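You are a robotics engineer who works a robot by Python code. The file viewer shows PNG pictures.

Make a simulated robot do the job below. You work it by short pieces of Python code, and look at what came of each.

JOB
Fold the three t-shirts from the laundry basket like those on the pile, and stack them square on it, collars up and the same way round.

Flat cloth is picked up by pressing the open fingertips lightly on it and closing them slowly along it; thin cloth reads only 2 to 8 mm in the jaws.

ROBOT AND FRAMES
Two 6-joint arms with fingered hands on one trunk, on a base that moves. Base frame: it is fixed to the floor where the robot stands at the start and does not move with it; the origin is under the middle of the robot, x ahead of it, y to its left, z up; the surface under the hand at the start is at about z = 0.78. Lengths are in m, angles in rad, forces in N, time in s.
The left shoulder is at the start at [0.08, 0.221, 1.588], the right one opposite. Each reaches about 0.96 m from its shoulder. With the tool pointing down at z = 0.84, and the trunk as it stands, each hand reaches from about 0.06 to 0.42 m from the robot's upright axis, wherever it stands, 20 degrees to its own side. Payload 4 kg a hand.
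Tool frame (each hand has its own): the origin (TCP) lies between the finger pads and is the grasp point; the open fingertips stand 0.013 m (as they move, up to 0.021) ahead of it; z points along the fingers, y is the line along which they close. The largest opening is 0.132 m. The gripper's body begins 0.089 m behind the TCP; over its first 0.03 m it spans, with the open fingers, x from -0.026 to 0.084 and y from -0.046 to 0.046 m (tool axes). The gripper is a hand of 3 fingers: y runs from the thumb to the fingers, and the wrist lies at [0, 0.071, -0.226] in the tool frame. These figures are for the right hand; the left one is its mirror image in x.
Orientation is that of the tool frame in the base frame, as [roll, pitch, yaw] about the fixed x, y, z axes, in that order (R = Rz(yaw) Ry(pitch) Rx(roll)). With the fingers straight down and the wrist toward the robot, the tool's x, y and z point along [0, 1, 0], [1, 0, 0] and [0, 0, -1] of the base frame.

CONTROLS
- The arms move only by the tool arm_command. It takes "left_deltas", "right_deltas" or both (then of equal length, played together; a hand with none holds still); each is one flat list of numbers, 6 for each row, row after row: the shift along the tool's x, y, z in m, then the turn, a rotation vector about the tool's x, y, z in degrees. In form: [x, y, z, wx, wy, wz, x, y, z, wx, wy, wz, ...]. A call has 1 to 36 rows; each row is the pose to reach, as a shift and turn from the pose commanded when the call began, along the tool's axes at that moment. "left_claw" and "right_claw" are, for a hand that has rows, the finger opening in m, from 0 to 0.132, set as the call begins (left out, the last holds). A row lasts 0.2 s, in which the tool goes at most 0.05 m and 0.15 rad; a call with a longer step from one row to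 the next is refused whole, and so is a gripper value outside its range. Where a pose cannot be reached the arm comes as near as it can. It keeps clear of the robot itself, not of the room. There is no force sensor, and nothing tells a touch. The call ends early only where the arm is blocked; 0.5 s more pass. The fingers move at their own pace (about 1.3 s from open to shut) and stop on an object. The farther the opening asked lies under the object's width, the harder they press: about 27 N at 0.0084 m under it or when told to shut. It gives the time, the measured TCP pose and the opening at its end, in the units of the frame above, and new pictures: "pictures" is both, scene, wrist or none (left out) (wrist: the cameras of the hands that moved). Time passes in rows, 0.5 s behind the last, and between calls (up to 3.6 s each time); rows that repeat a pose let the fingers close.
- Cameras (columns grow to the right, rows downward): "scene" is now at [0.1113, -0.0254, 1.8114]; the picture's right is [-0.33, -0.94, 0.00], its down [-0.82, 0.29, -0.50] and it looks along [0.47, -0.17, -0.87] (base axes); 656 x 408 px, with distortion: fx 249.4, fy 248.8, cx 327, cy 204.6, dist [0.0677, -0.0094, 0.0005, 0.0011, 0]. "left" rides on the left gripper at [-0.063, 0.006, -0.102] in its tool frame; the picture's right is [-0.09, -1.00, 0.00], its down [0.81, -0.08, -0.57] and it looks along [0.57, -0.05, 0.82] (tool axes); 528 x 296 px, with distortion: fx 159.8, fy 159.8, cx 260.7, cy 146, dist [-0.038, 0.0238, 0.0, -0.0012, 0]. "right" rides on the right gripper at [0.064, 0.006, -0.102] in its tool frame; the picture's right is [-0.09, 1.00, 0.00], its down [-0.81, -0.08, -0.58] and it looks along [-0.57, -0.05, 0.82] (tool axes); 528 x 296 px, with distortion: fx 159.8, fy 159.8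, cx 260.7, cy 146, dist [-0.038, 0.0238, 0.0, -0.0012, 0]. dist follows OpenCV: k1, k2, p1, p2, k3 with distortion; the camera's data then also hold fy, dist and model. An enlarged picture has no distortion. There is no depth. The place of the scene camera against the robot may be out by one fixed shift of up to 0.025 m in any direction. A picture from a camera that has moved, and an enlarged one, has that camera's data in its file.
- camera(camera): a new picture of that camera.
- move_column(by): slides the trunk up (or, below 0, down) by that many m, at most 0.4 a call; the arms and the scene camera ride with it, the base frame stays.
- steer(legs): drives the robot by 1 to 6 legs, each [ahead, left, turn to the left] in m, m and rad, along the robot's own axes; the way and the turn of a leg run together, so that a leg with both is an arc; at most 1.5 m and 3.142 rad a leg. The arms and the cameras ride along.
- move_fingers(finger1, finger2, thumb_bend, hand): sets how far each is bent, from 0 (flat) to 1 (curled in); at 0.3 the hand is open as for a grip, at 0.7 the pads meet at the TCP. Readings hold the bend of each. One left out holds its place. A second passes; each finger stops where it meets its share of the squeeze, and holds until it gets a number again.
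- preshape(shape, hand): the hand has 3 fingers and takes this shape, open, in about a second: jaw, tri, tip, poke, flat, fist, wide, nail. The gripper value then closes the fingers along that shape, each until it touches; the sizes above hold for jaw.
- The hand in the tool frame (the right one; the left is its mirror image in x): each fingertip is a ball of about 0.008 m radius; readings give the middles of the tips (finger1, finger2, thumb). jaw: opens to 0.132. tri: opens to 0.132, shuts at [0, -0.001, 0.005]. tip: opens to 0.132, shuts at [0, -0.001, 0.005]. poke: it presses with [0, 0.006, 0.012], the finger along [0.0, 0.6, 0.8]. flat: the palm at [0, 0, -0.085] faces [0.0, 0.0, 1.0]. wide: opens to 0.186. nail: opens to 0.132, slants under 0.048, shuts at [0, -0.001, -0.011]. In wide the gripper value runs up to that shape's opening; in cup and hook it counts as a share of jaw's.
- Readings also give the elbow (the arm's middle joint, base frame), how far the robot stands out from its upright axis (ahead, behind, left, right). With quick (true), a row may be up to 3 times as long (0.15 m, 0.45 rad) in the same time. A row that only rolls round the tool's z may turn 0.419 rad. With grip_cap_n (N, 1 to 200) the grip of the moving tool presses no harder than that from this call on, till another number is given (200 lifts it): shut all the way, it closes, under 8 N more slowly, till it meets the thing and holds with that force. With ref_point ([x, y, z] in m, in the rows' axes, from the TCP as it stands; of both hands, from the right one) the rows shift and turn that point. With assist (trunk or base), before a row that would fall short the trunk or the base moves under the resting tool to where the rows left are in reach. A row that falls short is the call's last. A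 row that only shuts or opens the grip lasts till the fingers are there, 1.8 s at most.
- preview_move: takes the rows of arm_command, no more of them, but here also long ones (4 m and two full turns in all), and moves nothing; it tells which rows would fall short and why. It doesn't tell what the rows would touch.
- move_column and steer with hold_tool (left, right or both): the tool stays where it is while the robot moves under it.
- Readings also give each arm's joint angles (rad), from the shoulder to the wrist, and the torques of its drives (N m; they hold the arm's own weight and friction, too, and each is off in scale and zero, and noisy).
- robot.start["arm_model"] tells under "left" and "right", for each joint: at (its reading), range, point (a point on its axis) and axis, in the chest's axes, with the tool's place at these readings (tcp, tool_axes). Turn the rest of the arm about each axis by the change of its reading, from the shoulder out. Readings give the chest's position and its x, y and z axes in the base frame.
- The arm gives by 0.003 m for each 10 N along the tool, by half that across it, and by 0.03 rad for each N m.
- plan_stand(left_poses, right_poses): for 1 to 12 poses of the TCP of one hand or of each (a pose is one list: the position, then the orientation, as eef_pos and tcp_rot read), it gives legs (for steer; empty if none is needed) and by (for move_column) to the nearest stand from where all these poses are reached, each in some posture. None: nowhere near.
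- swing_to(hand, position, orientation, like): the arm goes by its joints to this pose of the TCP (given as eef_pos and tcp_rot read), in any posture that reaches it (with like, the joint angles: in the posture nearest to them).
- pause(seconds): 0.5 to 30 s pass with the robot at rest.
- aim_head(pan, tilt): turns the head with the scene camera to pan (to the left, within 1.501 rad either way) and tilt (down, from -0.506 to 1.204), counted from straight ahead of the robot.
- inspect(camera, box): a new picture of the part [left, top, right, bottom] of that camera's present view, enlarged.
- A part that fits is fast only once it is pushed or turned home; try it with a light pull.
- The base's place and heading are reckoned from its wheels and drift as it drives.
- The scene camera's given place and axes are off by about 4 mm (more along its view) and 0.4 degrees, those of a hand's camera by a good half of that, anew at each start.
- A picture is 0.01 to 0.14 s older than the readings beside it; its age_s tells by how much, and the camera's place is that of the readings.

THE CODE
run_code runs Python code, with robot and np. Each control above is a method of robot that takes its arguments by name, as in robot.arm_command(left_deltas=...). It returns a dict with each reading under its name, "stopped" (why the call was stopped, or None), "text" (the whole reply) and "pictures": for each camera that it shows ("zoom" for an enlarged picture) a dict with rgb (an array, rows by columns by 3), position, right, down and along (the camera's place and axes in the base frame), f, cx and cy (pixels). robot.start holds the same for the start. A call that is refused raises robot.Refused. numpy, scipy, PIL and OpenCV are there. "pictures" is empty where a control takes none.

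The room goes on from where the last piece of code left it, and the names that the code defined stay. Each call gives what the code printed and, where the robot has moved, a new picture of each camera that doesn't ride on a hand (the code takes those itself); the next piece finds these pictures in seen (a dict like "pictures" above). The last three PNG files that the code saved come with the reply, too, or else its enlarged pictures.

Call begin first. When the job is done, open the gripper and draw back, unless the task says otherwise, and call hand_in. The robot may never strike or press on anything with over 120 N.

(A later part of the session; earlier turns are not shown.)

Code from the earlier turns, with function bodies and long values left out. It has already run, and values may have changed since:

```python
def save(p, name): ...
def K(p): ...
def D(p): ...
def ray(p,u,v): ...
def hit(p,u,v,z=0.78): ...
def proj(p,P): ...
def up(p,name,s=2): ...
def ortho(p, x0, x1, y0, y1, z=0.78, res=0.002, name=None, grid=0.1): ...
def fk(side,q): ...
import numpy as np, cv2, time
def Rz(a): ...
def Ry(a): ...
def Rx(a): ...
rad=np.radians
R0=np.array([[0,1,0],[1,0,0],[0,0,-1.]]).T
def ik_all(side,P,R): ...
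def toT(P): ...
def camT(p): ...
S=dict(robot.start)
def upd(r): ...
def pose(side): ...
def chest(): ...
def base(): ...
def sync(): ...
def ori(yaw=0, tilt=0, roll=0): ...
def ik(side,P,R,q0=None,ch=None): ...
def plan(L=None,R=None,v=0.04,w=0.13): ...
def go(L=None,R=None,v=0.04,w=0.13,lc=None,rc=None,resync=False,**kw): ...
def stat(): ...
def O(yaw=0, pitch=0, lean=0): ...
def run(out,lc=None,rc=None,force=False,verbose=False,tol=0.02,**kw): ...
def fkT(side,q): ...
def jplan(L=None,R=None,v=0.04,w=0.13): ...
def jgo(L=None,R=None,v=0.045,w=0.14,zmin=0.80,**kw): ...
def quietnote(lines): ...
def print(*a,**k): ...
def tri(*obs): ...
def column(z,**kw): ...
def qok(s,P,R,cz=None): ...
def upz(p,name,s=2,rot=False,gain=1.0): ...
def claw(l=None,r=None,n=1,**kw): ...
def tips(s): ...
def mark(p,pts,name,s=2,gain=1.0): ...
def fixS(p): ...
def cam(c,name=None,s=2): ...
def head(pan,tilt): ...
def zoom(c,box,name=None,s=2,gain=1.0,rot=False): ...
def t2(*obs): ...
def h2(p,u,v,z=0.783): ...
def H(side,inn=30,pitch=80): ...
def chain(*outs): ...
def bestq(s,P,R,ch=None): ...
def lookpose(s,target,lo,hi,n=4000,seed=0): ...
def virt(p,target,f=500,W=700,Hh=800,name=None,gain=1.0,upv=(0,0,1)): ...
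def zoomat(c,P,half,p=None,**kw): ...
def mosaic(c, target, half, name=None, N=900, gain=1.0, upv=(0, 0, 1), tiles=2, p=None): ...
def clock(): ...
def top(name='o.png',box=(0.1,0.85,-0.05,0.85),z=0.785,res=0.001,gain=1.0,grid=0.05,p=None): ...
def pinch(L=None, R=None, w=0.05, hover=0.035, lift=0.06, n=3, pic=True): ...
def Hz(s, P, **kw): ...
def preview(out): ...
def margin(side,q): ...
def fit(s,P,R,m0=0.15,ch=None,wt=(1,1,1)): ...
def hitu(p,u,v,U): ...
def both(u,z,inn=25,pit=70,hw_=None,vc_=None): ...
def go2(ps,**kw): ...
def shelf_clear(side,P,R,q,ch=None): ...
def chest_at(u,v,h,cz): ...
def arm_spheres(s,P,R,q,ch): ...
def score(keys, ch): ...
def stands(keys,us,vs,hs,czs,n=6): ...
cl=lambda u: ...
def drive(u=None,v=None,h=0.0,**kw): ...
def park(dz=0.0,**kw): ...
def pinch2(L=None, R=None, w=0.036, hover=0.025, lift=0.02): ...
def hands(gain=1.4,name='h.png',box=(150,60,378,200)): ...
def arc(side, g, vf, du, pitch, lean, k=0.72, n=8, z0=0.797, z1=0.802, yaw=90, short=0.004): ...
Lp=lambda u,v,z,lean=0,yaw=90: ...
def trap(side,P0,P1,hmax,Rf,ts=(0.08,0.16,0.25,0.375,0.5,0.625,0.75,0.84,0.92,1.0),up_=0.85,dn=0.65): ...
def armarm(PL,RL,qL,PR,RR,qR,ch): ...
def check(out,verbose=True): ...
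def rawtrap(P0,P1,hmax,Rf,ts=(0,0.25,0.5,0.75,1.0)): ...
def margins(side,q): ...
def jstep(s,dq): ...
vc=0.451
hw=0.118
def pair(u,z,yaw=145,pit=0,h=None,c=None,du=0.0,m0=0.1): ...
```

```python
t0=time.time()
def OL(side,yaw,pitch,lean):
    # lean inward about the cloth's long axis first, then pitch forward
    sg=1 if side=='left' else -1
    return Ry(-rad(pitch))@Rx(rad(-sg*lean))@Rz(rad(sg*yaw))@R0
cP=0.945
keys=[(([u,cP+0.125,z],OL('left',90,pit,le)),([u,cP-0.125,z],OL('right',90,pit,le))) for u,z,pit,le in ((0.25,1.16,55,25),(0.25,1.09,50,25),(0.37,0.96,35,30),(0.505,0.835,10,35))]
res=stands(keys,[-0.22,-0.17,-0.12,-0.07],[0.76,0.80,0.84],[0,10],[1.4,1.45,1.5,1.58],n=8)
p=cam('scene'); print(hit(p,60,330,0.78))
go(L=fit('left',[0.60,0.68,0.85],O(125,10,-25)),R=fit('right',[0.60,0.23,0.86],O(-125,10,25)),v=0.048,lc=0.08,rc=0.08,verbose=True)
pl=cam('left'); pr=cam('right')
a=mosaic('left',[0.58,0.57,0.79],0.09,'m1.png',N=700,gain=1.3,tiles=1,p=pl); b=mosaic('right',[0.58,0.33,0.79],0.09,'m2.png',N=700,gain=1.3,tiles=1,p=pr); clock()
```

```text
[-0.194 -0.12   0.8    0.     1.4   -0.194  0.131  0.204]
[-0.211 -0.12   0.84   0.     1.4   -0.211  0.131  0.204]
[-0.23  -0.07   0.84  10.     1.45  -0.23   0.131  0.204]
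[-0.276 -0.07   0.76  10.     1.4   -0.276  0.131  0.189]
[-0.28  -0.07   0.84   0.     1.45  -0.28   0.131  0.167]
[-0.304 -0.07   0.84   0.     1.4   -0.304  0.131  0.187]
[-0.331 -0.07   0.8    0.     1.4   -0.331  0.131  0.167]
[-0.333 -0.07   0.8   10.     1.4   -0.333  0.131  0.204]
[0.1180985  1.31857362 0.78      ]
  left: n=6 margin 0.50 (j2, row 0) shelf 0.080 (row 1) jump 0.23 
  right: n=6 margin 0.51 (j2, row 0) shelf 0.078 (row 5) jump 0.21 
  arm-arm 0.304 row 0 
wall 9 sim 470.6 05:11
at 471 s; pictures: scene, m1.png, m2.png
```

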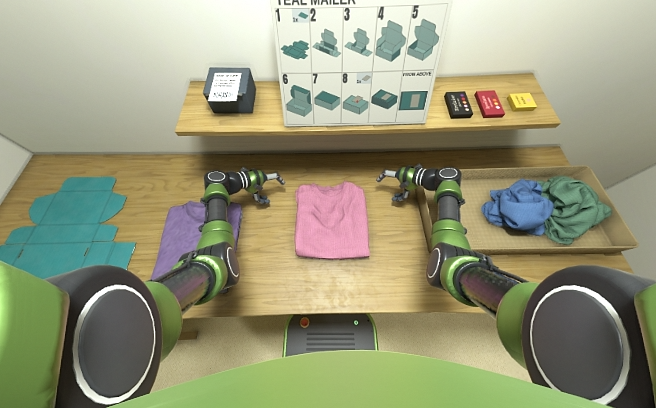

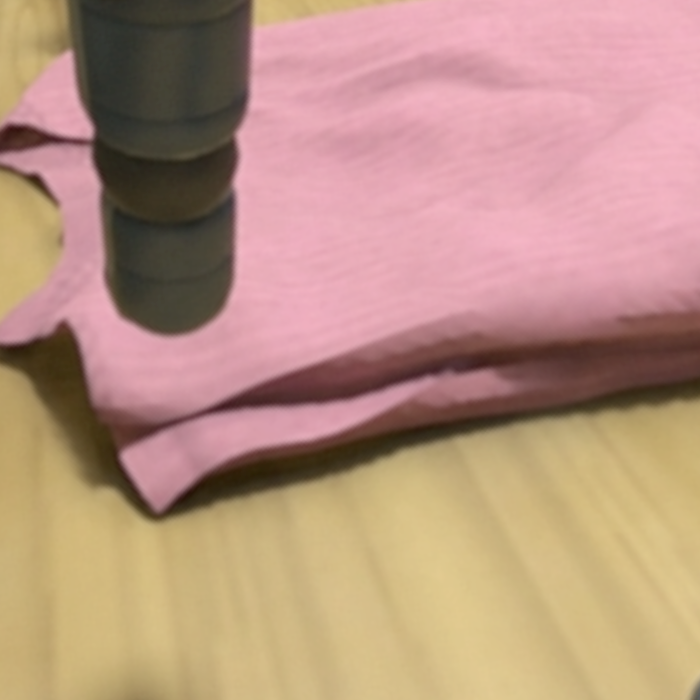

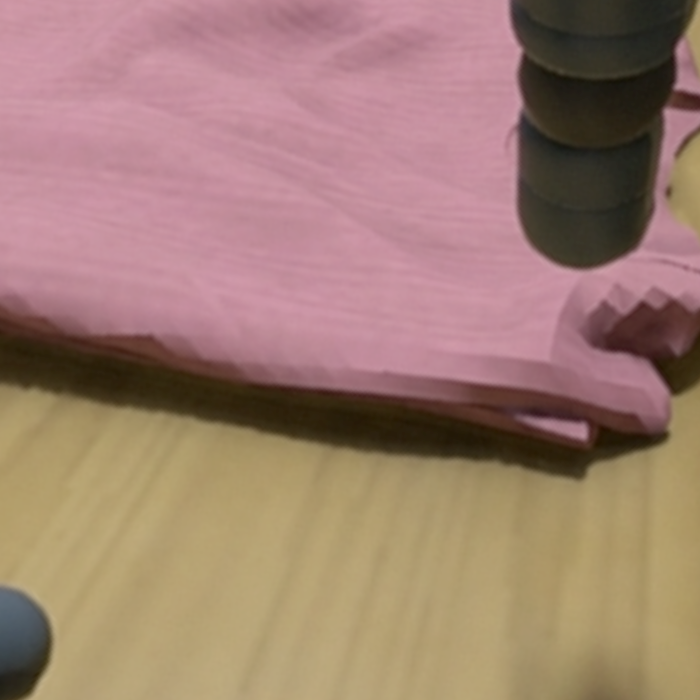

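```python
t0=time.time()
for yaw,le in ((90,10),(110,10),(120,0),(120,15)):
    keys=[(([u,cP+0.125,z],OL('left',yaw,pit,l)),([u,cP-0.125,z],OL('right',yaw,pit,l))) for u,z,pit,l in ((0.25,1.15,50,le),(0.25,1.09,45,le),(0.37,0.96,30,le+5),(0.505,0.835,10,30))]
    print(yaw,le); res=stands(keys,[-0.27,-0.22,-0.17,-0.12],[0.80,0.86,0.92],[0],[1.4,1.45,1.5,1.58],n=4)
park(); drive(-0.25,0.72,0)
p=head(0.35,1.15); up(p,'s.png'); clock()
```

```text
90 10
[-0.158 -0.17   0.86   0.     1.4   -0.158  0.136  0.184]
[-0.167 -0.12   0.86   0.     1.45  -0.167  0.136  0.184]
[-0.178 -0.12   0.8    0.     1.4   -0.178  0.136  0.184]
[-0.193 -0.17   0.92   0.     1.4   -0.193  0.136  0.184]
110 10
[-0.069 -0.12   0.8    0.     1.45  -0.069  0.123  0.176]
[-0.08  -0.17   0.8    0.     1.4   -0.08   0.123  0.184]
[-0.097 -0.17   0.92   0.     1.45  -0.097  0.123  0.184]
[-0.157 -0.12   0.92   0.     1.5   -0.157  0.123  0.184]
120 0
[-0.081 -0.12   0.92   0.     1.5   -0.081  0.117  0.15 ]
[-0.119 -0.17   0.86   0.     1.45  -0.119  0.117  0.15 ]
[-0.128 -0.22   0.92   0.     1.4   -0.128  0.117  0.15 ]
[-0.135 -0.17   0.92   0.     1.45  -0.135  0.117  0.15 ]
120 15
[-0.058 -0.12   0.8    0.     1.45  -0.058  0.117  0.175]
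[-0.059 -0.22   0.92   0.     1.4   -0.059  0.117  0.191]
[-0.064 -0.17   0.86   0.     1.45  -0.064  0.117  0.191]
[-0.068 -0.17   0.92   0.     1.45  -0.068  0.117  0.191]
wall 12 sim 476.9 05:11
at 477 s; pictures: scene, s.png
```

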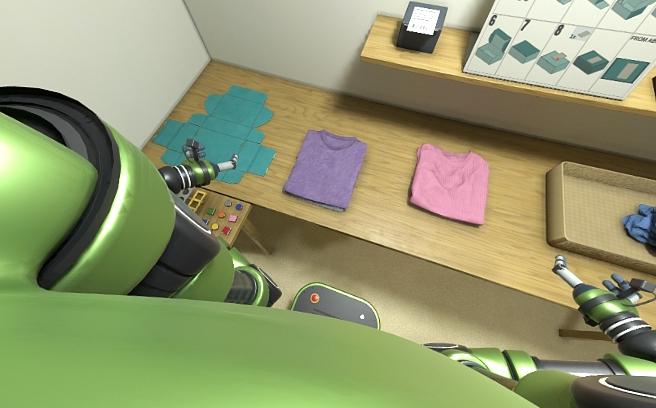

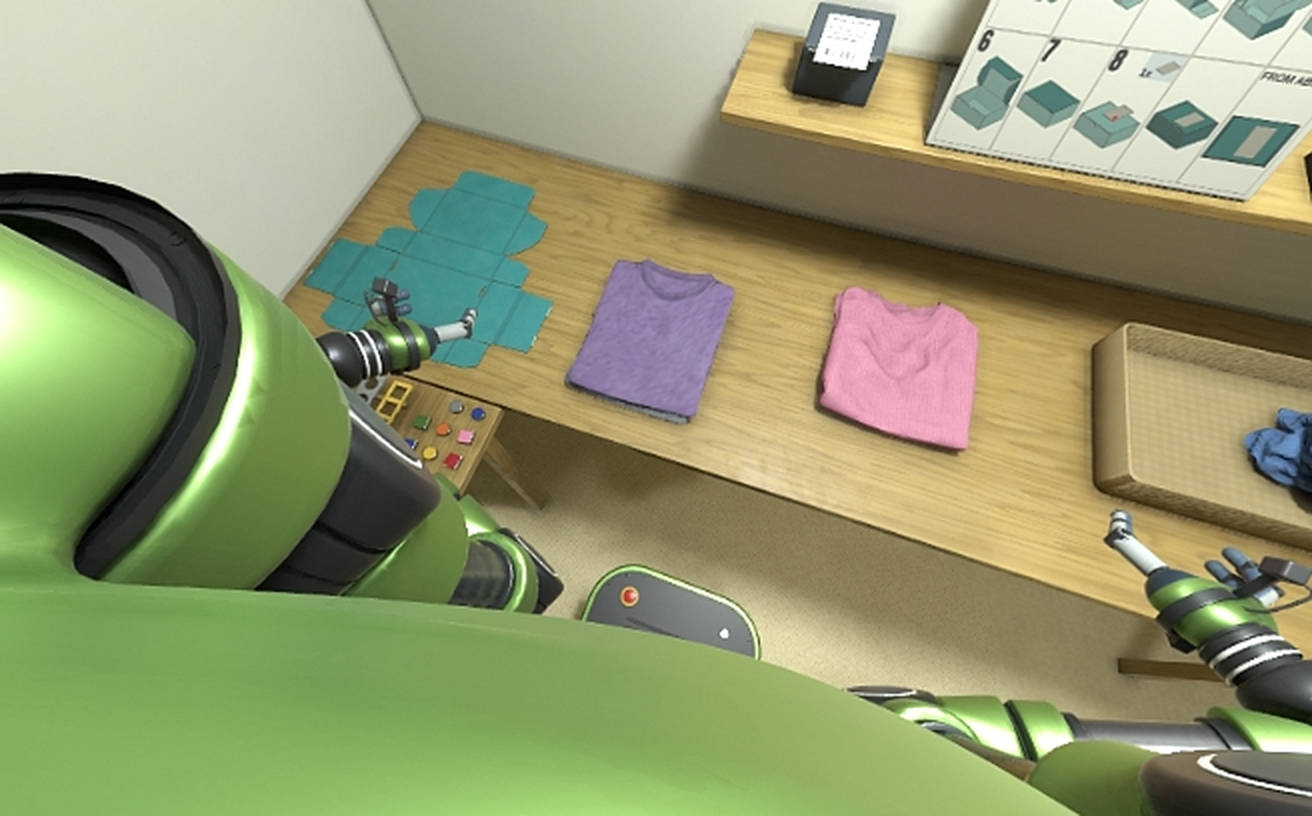

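```python
print('side table corner',hit(p,251,204,0.78).round(3),hit(p,229,247,0.78).round(3),'foot',hit(p,271,254,0).round(3),'base',hit(p,291,310,0.25).round(3),hit(p,380,325,0.25).round(3))
for yaw in (90,105,120):
  for ph,pe in ((25,25),(35,25),(45,30)):
    keys=[(([u,cP+0.125,z],OL('left',yaw,pit,l)),([u,cP-0.125,z],OL('right',yaw,pit,l))) for u,z,pit,l in ((0.27,1.14,ph+5,10),(0.25,1.09,ph,10),(0.37,0.96,ph,15),(0.505,0.835,pe,25))]
    print(yaw,ph,pe,end=' '); res=stands(keys,[-0.30,-0.26,-0.22,-0.18],[0.80,0.86],[0],[1.35,1.4,1.45,1.5,1.58],n=1)
```

```text
side table corner [0.131 1.184 0.78 ] [-0.056  1.178  0.78 ] foot [0.079 1.245 0.   ] base [-0.19   0.941  0.25 ] [-0.093  0.478  0.25 ]
90 25 25 [ 0.008 -0.18   0.86   0.     1.45   0.008  0.115  0.184]
90 35 25 [ 0.071 -0.22   0.86   0.     1.4    0.071  0.115  0.184]
90 45 30 [ 0.09  -0.26   0.86   0.     1.35   0.09   0.116  0.184]
105 25 25 [ 0.101 -0.22   0.86   0.     1.4    0.101  0.136  0.184]
105 35 25 [ 0.116 -0.26   0.86   0.     1.35   0.116  0.136  0.184]
105 45 30 [ 0.086 -0.22   0.8    0.     1.4    0.086  0.13   0.184]
120 25 25 [ 0.16  -0.26   0.8    0.     1.35   0.16   0.133  0.184]
120 35 25 [ 0.153 -0.26   0.8    0.     1.35   0.153  0.133  0.184]
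120 45 30 [ 0.121 -0.26   0.8    0.     1.35   0.121  0.128  0.184]
at 477 s; pictures: none, as the robot has not moved
```

```python
t0=time.time()
head(0,1.1); drive(-0.06,0.455,0); column(1.40); park()
zt=top(gain=1.0,box=(0.28,0.72,0.23,0.68),z=0.798,res=0.0005); clock()
```

```text
wall 15 sim 483.9 05:12
at 484 s; pictures: scene, o.png
```

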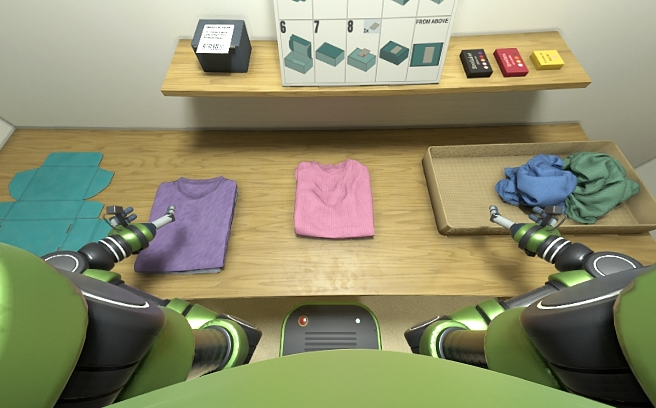

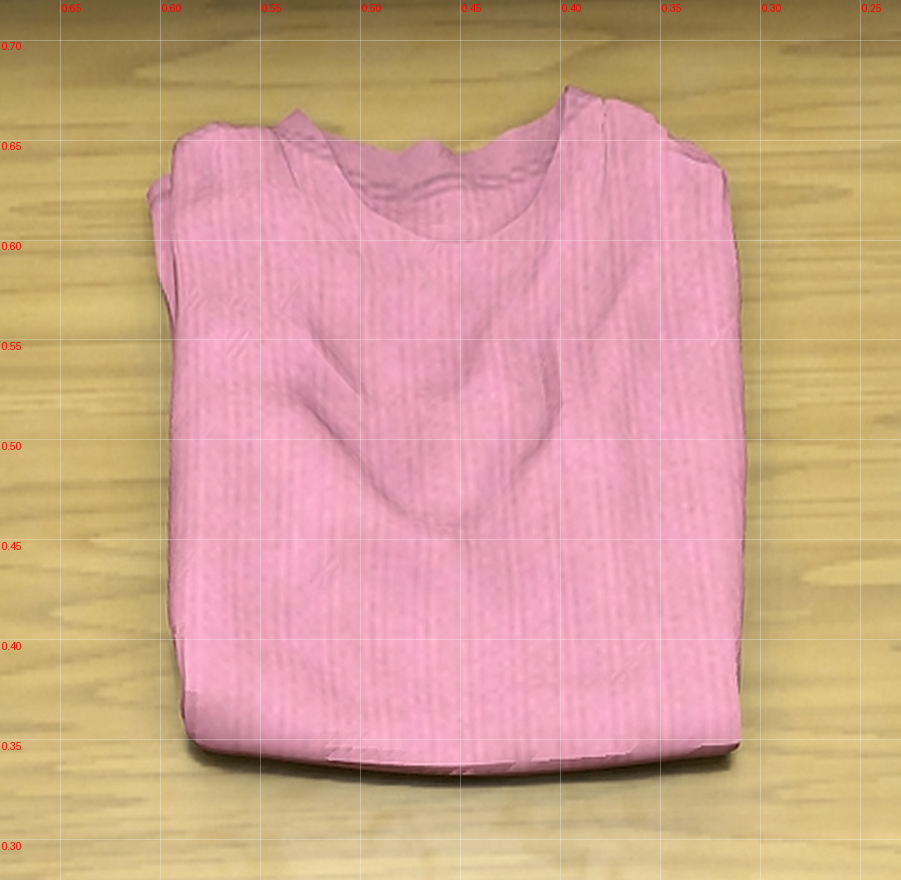

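```python
t0=time.time()
gL=(0.598,0.564); gR=(0.598,0.344)
jgo(L=([0.56,0.60,0.87],O(100,15)),R=([0.56,0.31,0.87],O(-100,15)),lc=0.056,rc=0.056)
pinch2(L=([*gL,0.797],O(95,3,-6),(0,1)),R=([*gR,0.797],O(-95,3,6),(0,-1)),w=0.056,hover=0.03,lift=0)
go(L=([0.592,0.572,0.84],OL('left',98,12,15)),R=([0.592,0.336,0.84],OL('right',98,12,15)),v=0.012,verbose=True)
hands(1.2); z1=zoom('scene',[270,130,400,250],'z1.png'); print(S['left_width'],S['right_width']); clock()
```

```text
left down [0.0023 0.0016 0.0021] 0.0557
right down [ 0.0006 -0.0003  0.0012] 0.0557
left shut 0.0094 [0.69, 0.66, 0.66]
right shut 0.0104 [0.67, 0.65, 0.67]
  left: n=4 margin 0.60 (j5, row 3) shelf 0.053 (row 0) jump 0.08 
  right: n=4 margin 0.59 (j5, row 3) shelf 0.053 (row 0) jump 0.07 
  arm-arm 0.156 row 0 
0.0022 0.0012
wall 118 sim 492.4 05:14
at 493 s; pictures: scene, h.png, z1.png
```

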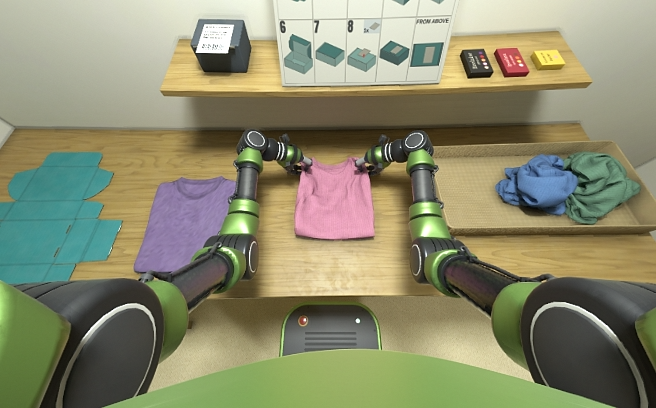

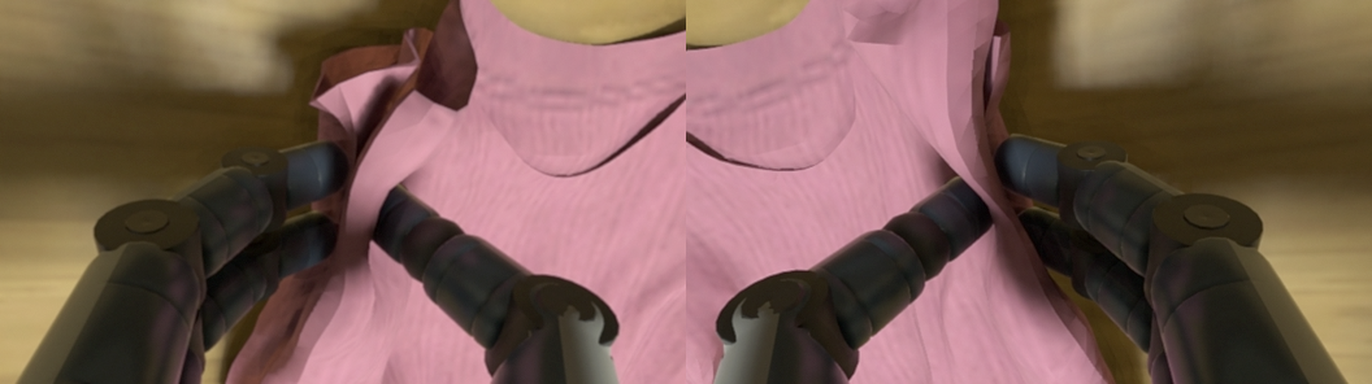

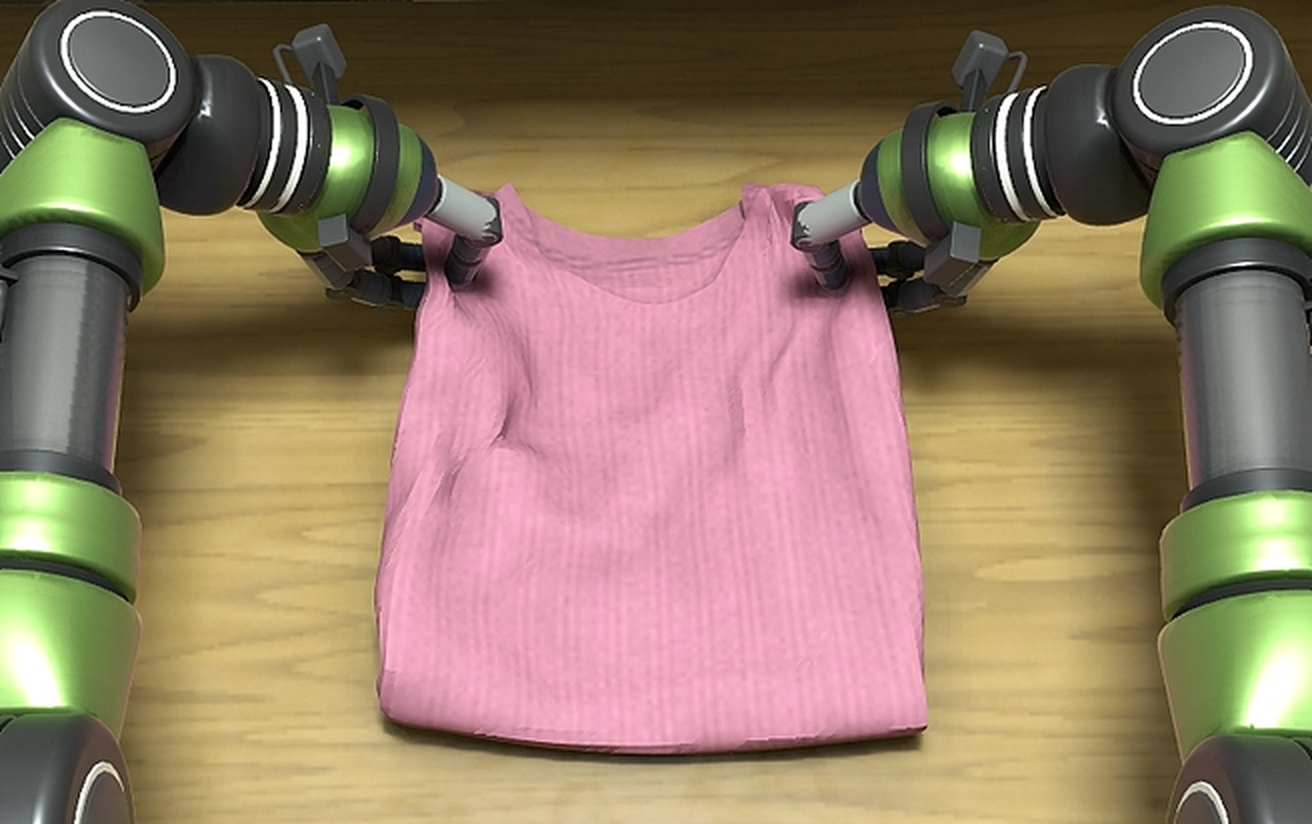

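```python
t0=time.time()
def side2(u,z,pit,le,c,h,yaw=105,du=0.0):
    return fit('left',[u+du,c+h,z],OL('left',yaw,pit,le),m0=0.1),fit('right',[u-du,c-h,z],OL('right',yaw,pit,le),m0=0.1)
hw=0.123; vc=0.454
go2([side2(0.55,0.92,22,18,vc,hw),side2(0.47,1.03,32,14,vc,hw),side2(0.43,1.14,38,10,vc,hw)],v=0.025,verbose=True)
z1=zoom('scene',[250,110,410,270],'z1.png'); print(S['left_width'],S['right_width']); clock()
```

```text
left: n=15 margin 0.09 (j3, row 14) shelf 0.067 (row 4) jump 0.12 
  right: n=15 margin 0.09 (j3, row 14) shelf 0.067 (row 4) jump 0.12 
  arm-arm 0.180 row 0 
0.0022 0.0012
wall 118 sim 496.7 05:16
at 497 s; pictures: scene, z1.png
```

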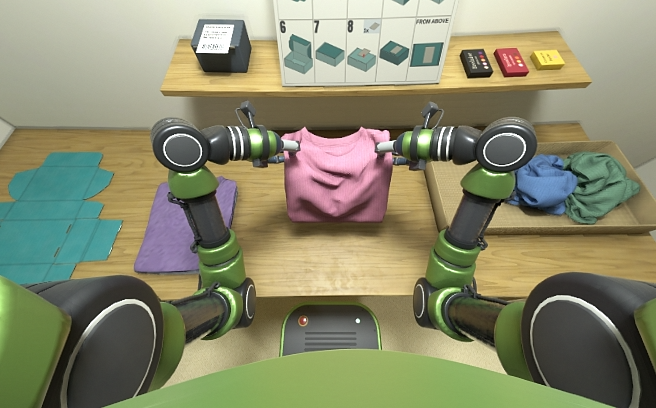

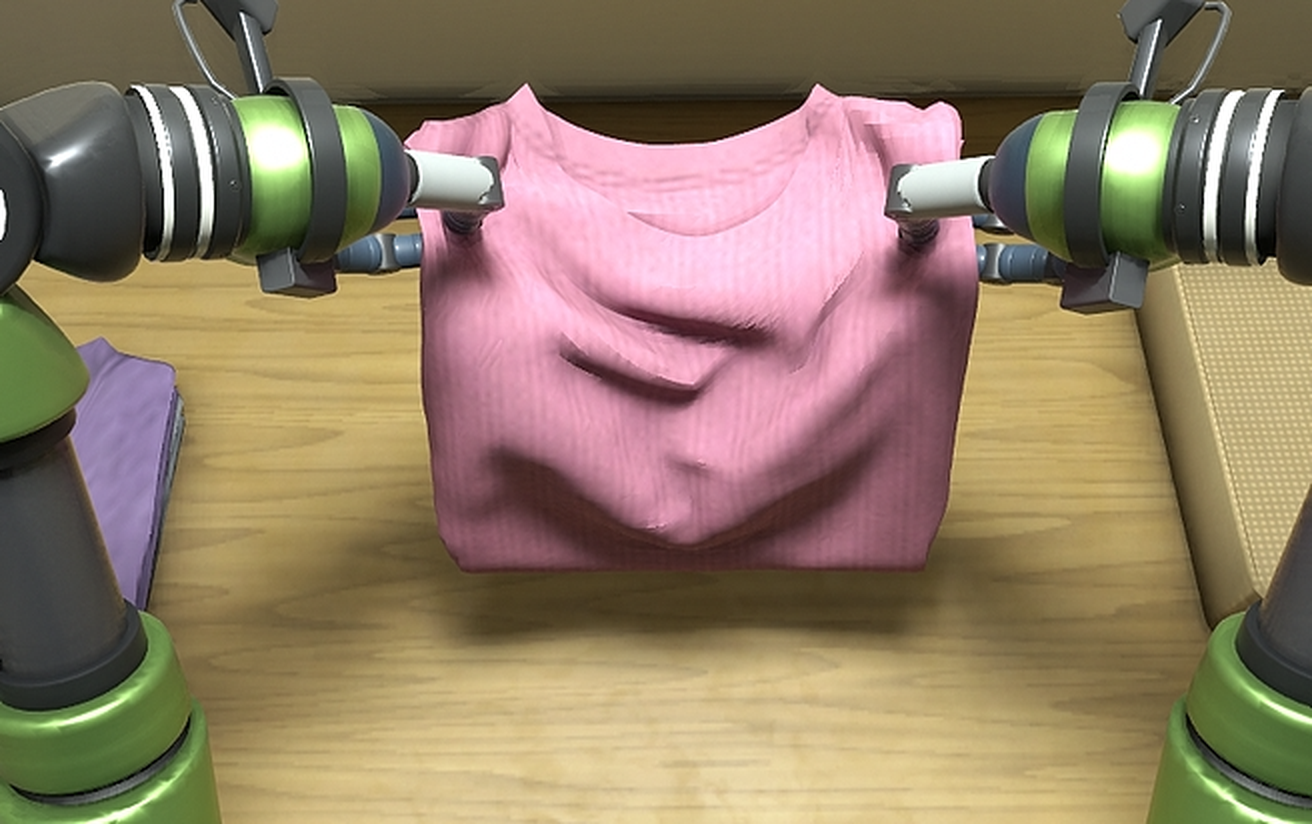

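```python
t0=time.time()
hw=0.128
go2([side2(0.43,1.14,38,10,vc,hw)],v=0.01)
drive(-0.24,0.85,0); stat()
zt=top(gain=1.0,box=(0.15,0.68,0.72,1.18),z=0.808,res=0.0006); clock()
```

```text
left [0.2343 0.9645 1.1412] err [0. 0. 0.] ang 0.0 w 0.0022 q [ 0.1   0.1   0.    2.49  1.07 -1.76  2.08]
right [0.2321 0.7083 1.138 ] err [0. 0. 0.] ang 0.0 w 0.0012 q [ 0.17  0.1   0.    2.48  1.13 -1.79  2.08]
base [-0.244  0.839  0.006] chest z 1.3987 t 500.9
wall 124 sim 500.9 05:19
at 502 s; pictures: scene, o.png
```

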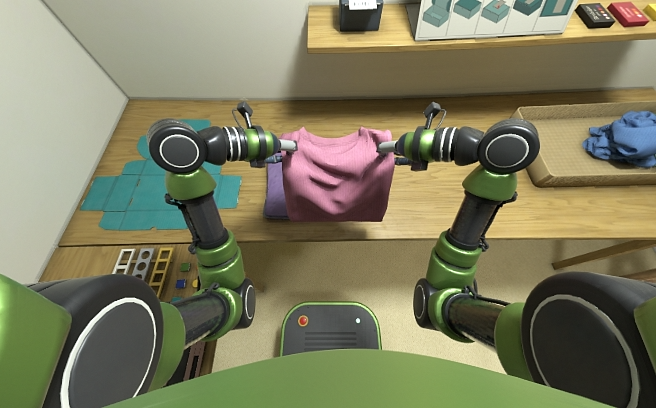

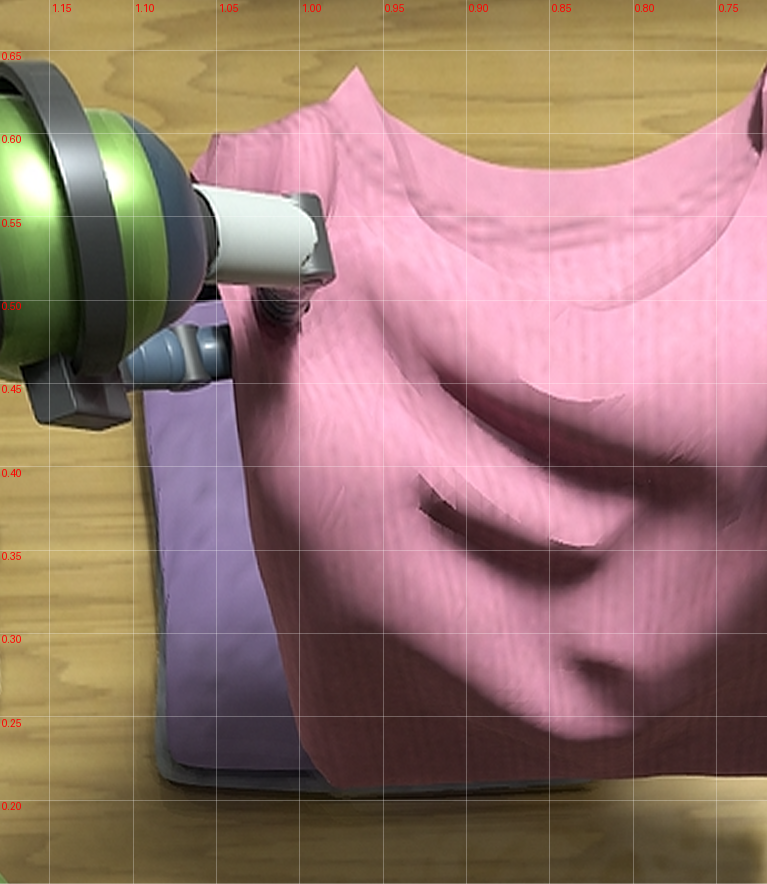

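```python
t0=time.time()
go2([side2(0.24,1.135,36,8,0.946,hw),side2(0.238,1.085,34,10,0.946,hw)],v=0.025,verbose=True)
z1=zoom('scene',[230,130,380,250],'z1.png')
go2([side2(0.32,1.025,30,12,0.948,hw),side2(0.41,0.94,28,16,0.951,hw,du=-0.002),side2(0.465,0.875,25,22,0.953,hw,du=-0.003),side2(0.485,0.845,22,28,0.953,hw,du=-0.003)],v=0.025,verbose=True)
zt=top(gain=1.0,box=(0.15,0.68,0.72,1.18),z=0.822,res=0.0006); stat(); clock()
```

```text
left: n=8 margin 0.08 (j3, row 1) shelf 0.371 (row 6) jump 0.06 
  right: n=8 margin 0.07 (j3, row 1) shelf 0.355 (row 7) jump 0.11 
  arm-arm 0.188 row 4 
  left: n=17 margin 0.24 (j5, row 0) shelf 0.146 (row 16) jump 0.36 
  right: n=17 margin 0.20 (j3, row 0) shelf 0.145 (row 16) jump 0.25 
  arm-arm 0.190 row 0 
left [0.485  1.0814 0.8461] err [0.003  0.0004 0.0011] ang 0.004 w 0.0024 q [ 0.3   0.73  0.    0.52  1.28 -1.44  0.98]
right [0.4886 0.823  0.8471] err [ 0.0006 -0.002   0.0021] ang 0.003 w 0.0014 q [-0.06  0.61  0.    0.72  1.35 -1.14  1.18]
base [-0.244  0.84   0.006] chest z 1.3996 t 510.1
wall 244 sim 510.1 05:23
at 511 s; pictures: scene, z1.png, o.png
```

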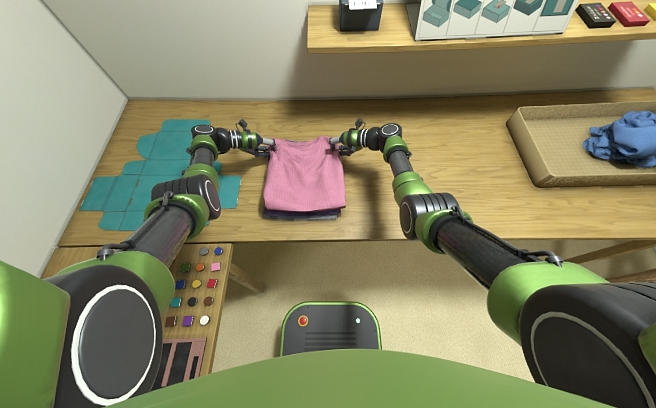

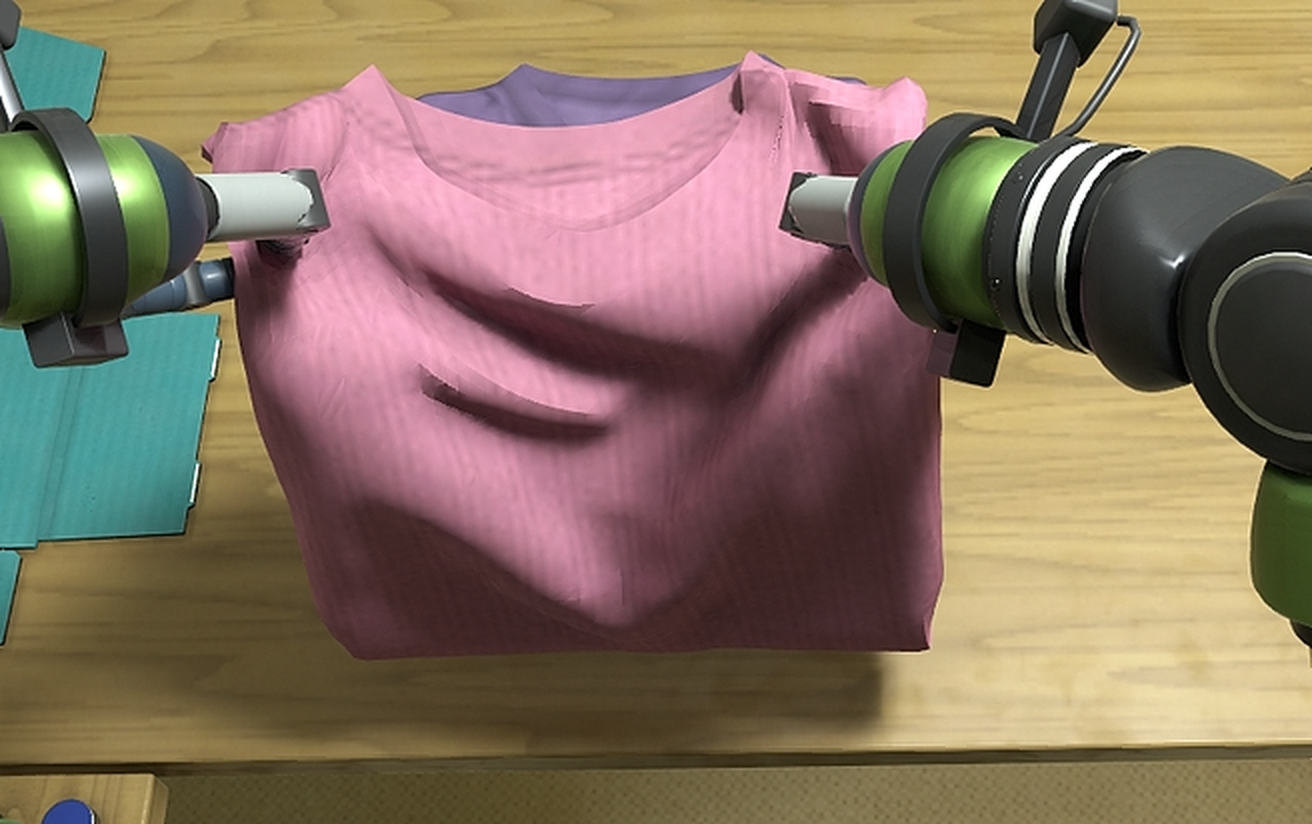

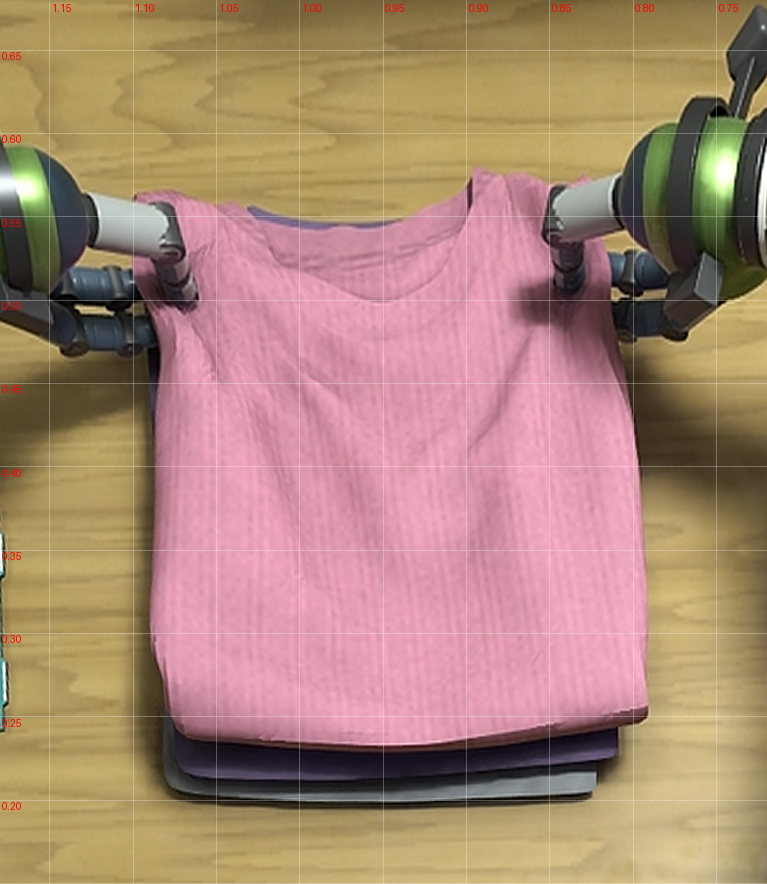

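```python
t0=time.time()
go2([side2(0.490,0.833,22,32,0.955,hw,du=-0.003)],v=0.01)
claw(0.04,0.04,n=3)
go2([side2(0.490,0.840,24,32,0.955,hw+0.05),side2(0.46,0.91,30,25,0.955,hw+0.10),side2(0.36,0.98,40,10,0.92,0.30)],v=[0.015,0.03,0.048],verbose=True)
PILEZ=0.84
drive(-0.02,0.85,0); park(); p=head(0,1.1)
zt=top(gain=1.0,box=(0.15,0.68,0.72,1.18),z=0.825,res=0.0006); z1=zoom('scene',[240,180,360,300],'z1.png'); clock()
```

```text
left: n=12 margin 0.32 (j5, row 11) shelf 0.135 (row 0) jump 0.30 
  right: n=12 margin 0.38 (j3, row 0) shelf 0.128 (row 0) jump 0.30 
  arm-arm 0.238 row 0 
wall 136 sim 523.1 05:26
at 523 s; pictures: scene, o.png, z1.png
```

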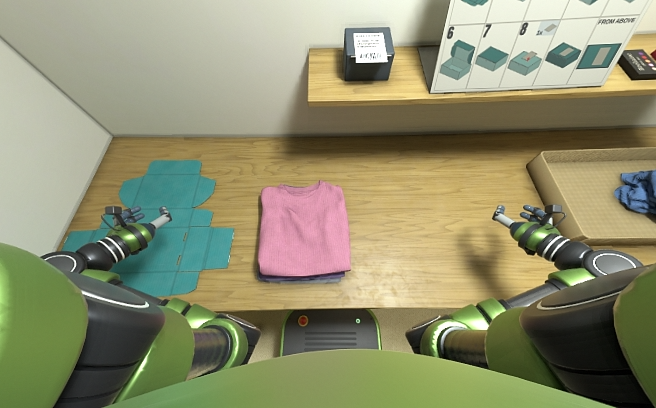

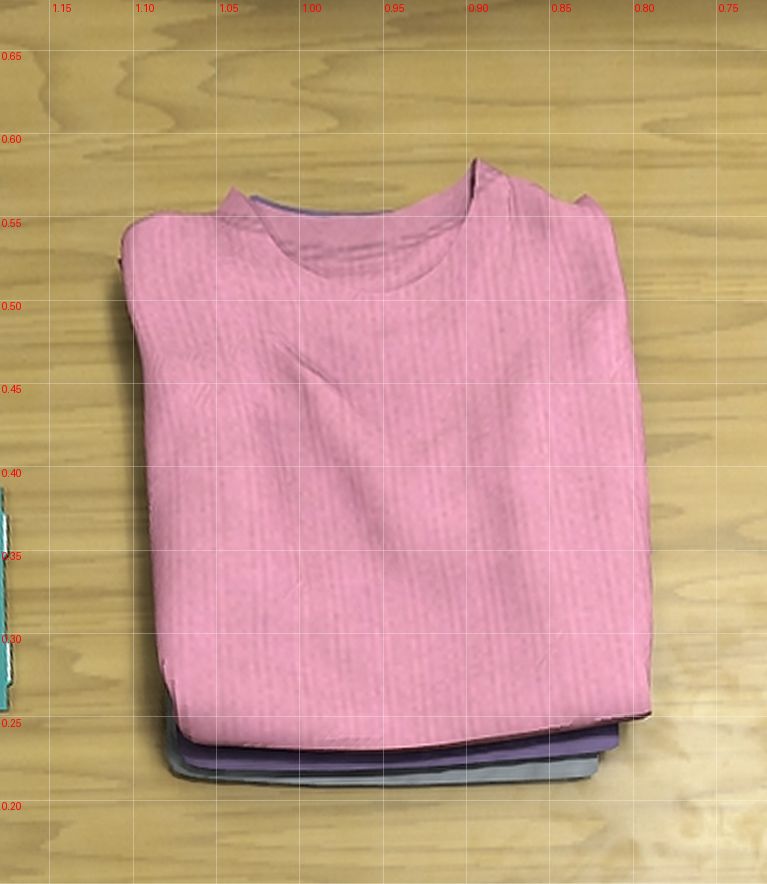

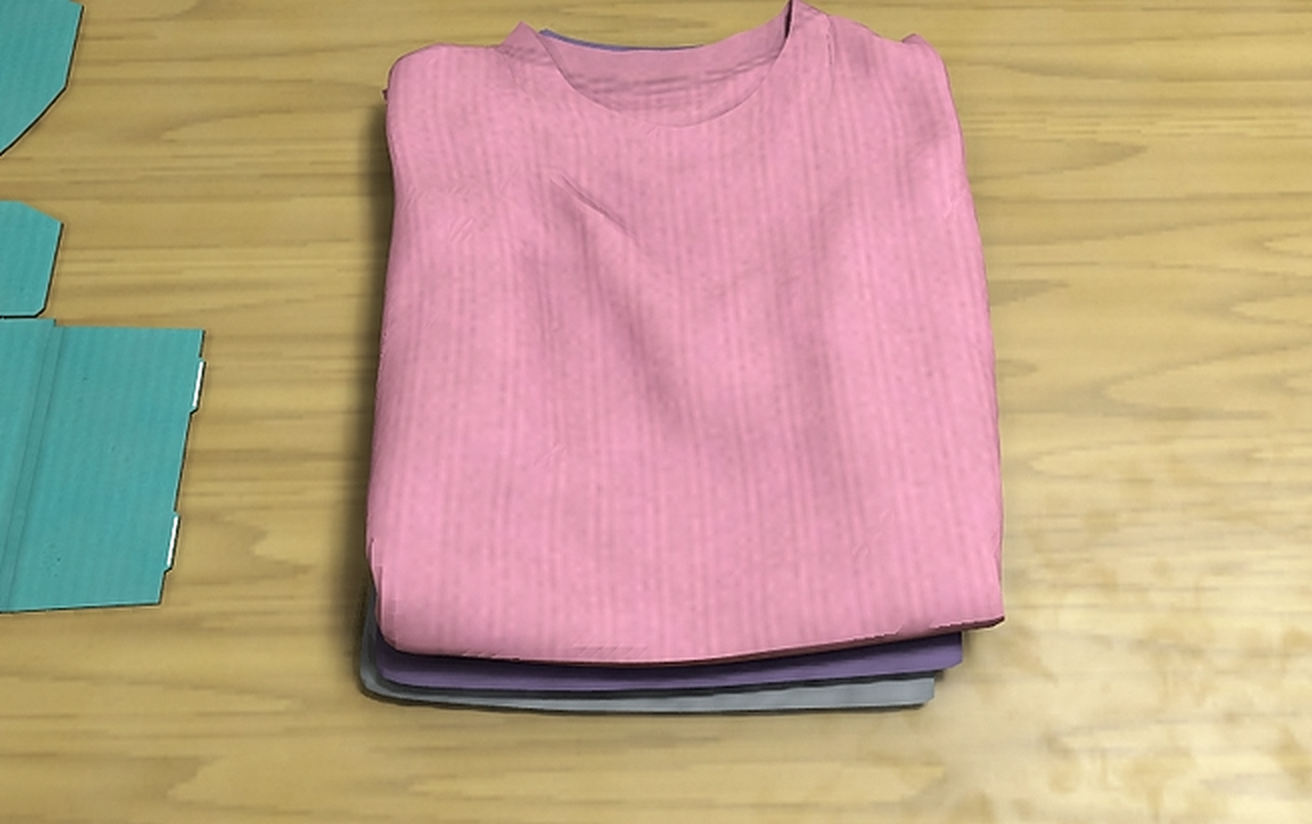

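```python
t0=time.time()
jgo(R=fit('right',[0.47,0.66,0.85],O(-150,0,35)),rc=0.13)
pr=cam('right','r.png')
m=mosaic('right',[0.40,0.83,0.81],0.19,'m1.png',N=1000,gain=1.3,tiles=2,p=pr); clock()
```

```text
wall 17 sim 526.5 05:27
at 526 s; pictures: scene, r.png, m1.png
```

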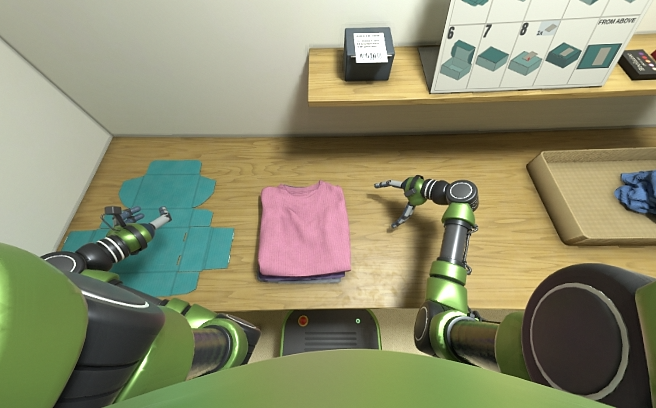

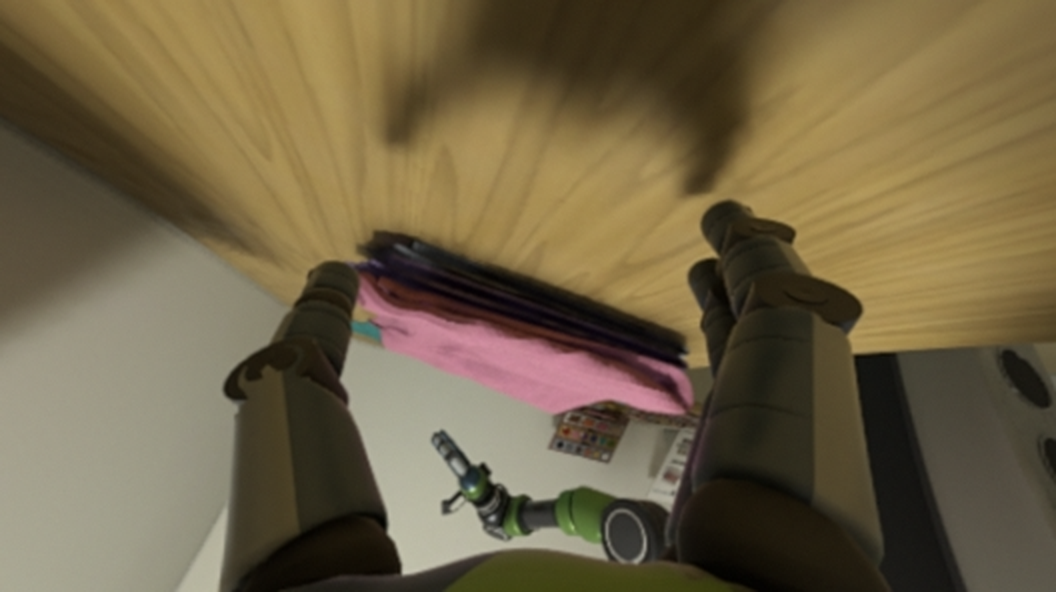

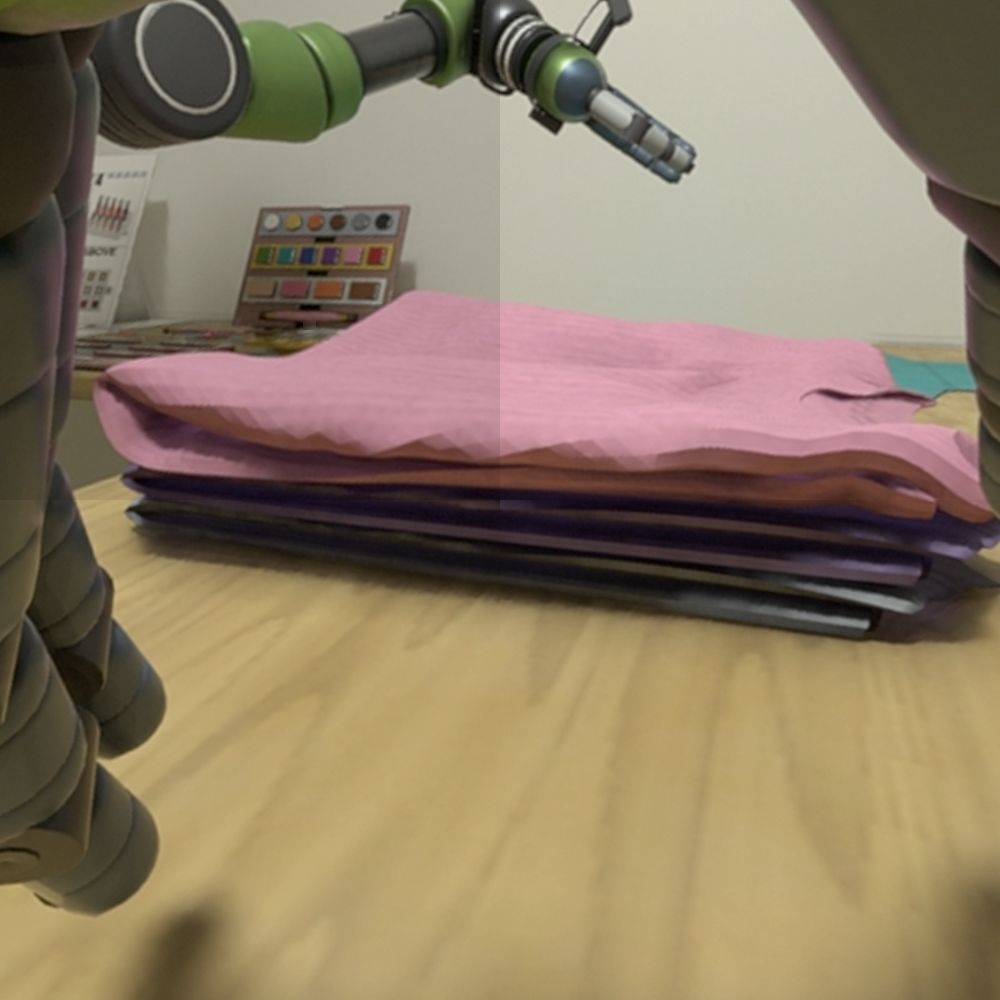

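```python
t0=time.time()
def hitv(p,u,v,V):
    d=ray(p,u,v); return (p['position']+d*(V-p['position'][1])/d[1]).round(3)
for nm,uv,V in (('loop top',(110,368),0.79),('pink bottom',(140,470),0.80),('purple top',(128,472),0.81),('table',(140,530),0.82),('pink mid',(500,445),0.795),('left hump',(415,292),1.07)): print(nm,hitv(m,*uv,V))
jgo(L=([0.27,1.045,0.90],O(120)),R=([0.28,0.83,0.90],O(-120)),lc=0.02,rc=0.02)
for z in (0.85,0.842,0.836):
    go(L=([0.255,1.048,z],None),R=([0.268,0.822,z],None),v=0.012)
    print(z,[(round(pose(s)[0][2],4),S[s+'_joint torques'][3]) for s in('left','right')])
claw(0.02,0.02,n=4)
go(L=([0.255,1.048,0.90],None),R=([0.268,0.822,0.90],None),v=0.03)
jgo(L=fit('left',[0.36,1.3,0.99],H('left',5,50)),R=fit('right',[0.47,0.66,0.85],O(-150,0,35)))
claw(r=0.13,n=2)
m=mosaic('right',[0.40,0.83,0.81],0.19,'m1.png',N=1000,gain=1.3,tiles=1)
zt=top(gain=1.0,box=(0.15,0.68,0.72,1.18),z=0.83,res=0.0006); clock()
```

```text
loop top [0.259 0.79  0.859]
pink bottom [0.257 0.8   0.816]
purple top [0.241 0.81  0.811]
table [0.233 0.82  0.781]
pink mid [0.413 0.795 0.84 ]
left hump [0.251 1.07  0.873]
Traceback (most recent call last):
  File "code114", line 6, in <module>
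    jgo(L=([0.27,1.045,0.90],O(120)),R=([0.28,0.83,0.90],O(-120)),lc=0.02,rc=0.02)
    ~~~^^^^^^^^^^^^^^^^^^^^^^^^^^^^^^^^^^^^^^^^^^^^^^^^^^^^^^^^^^^^^^^^^^^^^^^^^^^
  File "code9", line 45, in jgo
    o=jplan(L,R,v,w)
  File "code9", line 30, in jplan
    if not sols: raise RuntimeError('no ik '+s+str([(q.round(2),margin(s,q)) for q in ik_all(s,C.T@(np.array(t[0])-c0),C.T@t[1])[:2]]))
                 ^^^^^^^^^^^^^^^^^^^^^^^^^^^^^^^^^^^^^^^^^^^^^^^^^^^^^^^^^^^^^^^^^^^^^^^^^^^^^^^^^^^^^^^^^^^^^^^^^^^^^^^^^^^^^^^^^^^^^^
RuntimeError: no ik left[(array([ 0.2 , -0.52,  0.  ,  2.4 , -2.48,  1.61, -1.14]), (np.float64(-0.02022725920345758), 2)), (array([ 0.2 , -0.52,  0.  ,  2.4 ,  0.66, -1.61,  2.01]), (np.float64(-0.02022725920345758), 2))]
at 526 s; pictures: none, as the robot has not moved
```

```python
t0=time.time()
go(R=fit('right',[0.45,0.62,0.96],O(-120,25,10)),v=0.048)
drive(-0.15,0.85,0)
jgo(L=([0.28,1.045,0.92],O(120)),R=([0.29,0.83,0.92],O(-120)),lc=0.02,rc=0.02)
for z in (0.85,0.842,0.836):
    go(L=([0.258,1.048,z],None),R=([0.270,0.822,z],None),v=0.015)
    print(z,[(round(pose(s)[0][2],4),S[s+'_joint torques'][3]) for s in('left','right')])
claw(0.02,0.02,n=4)
go(L=([0.258,1.048,0.91],None),R=([0.270,0.822,0.91],None),v=0.03)
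jgo(L=fit('left',[0.30,1.3,0.99],H('left',5,50)),R=fit('right',[0.40,0.66,0.90],O(-140,10,25)))
go(R=fit('right',[0.47,0.66,0.85],O(-150,0,35)),rc=0.13,v=0.02)
m=mosaic('right',[0.40,0.83,0.81],0.19,'m1.png',N=1000,gain=1.3,tiles=1)
zt=top(gain=1.0,box=(0.15,0.68,0.72,1.18),z=0.83,res=0.0006); clock()
```

```text
0.85 [(np.float64(0.8508), 7.32), (np.float64(0.8522), 8.55)]
0.842 [(np.float64(0.8437), 6.16), (np.float64(0.8429), 8.34)]
0.836 [(np.float64(0.8413), 2.89), (np.float64(0.8402), 4.36)]
wall 167 sim 543.2 05:30
at 543 s; pictures: scene, m1.png, o.png
```

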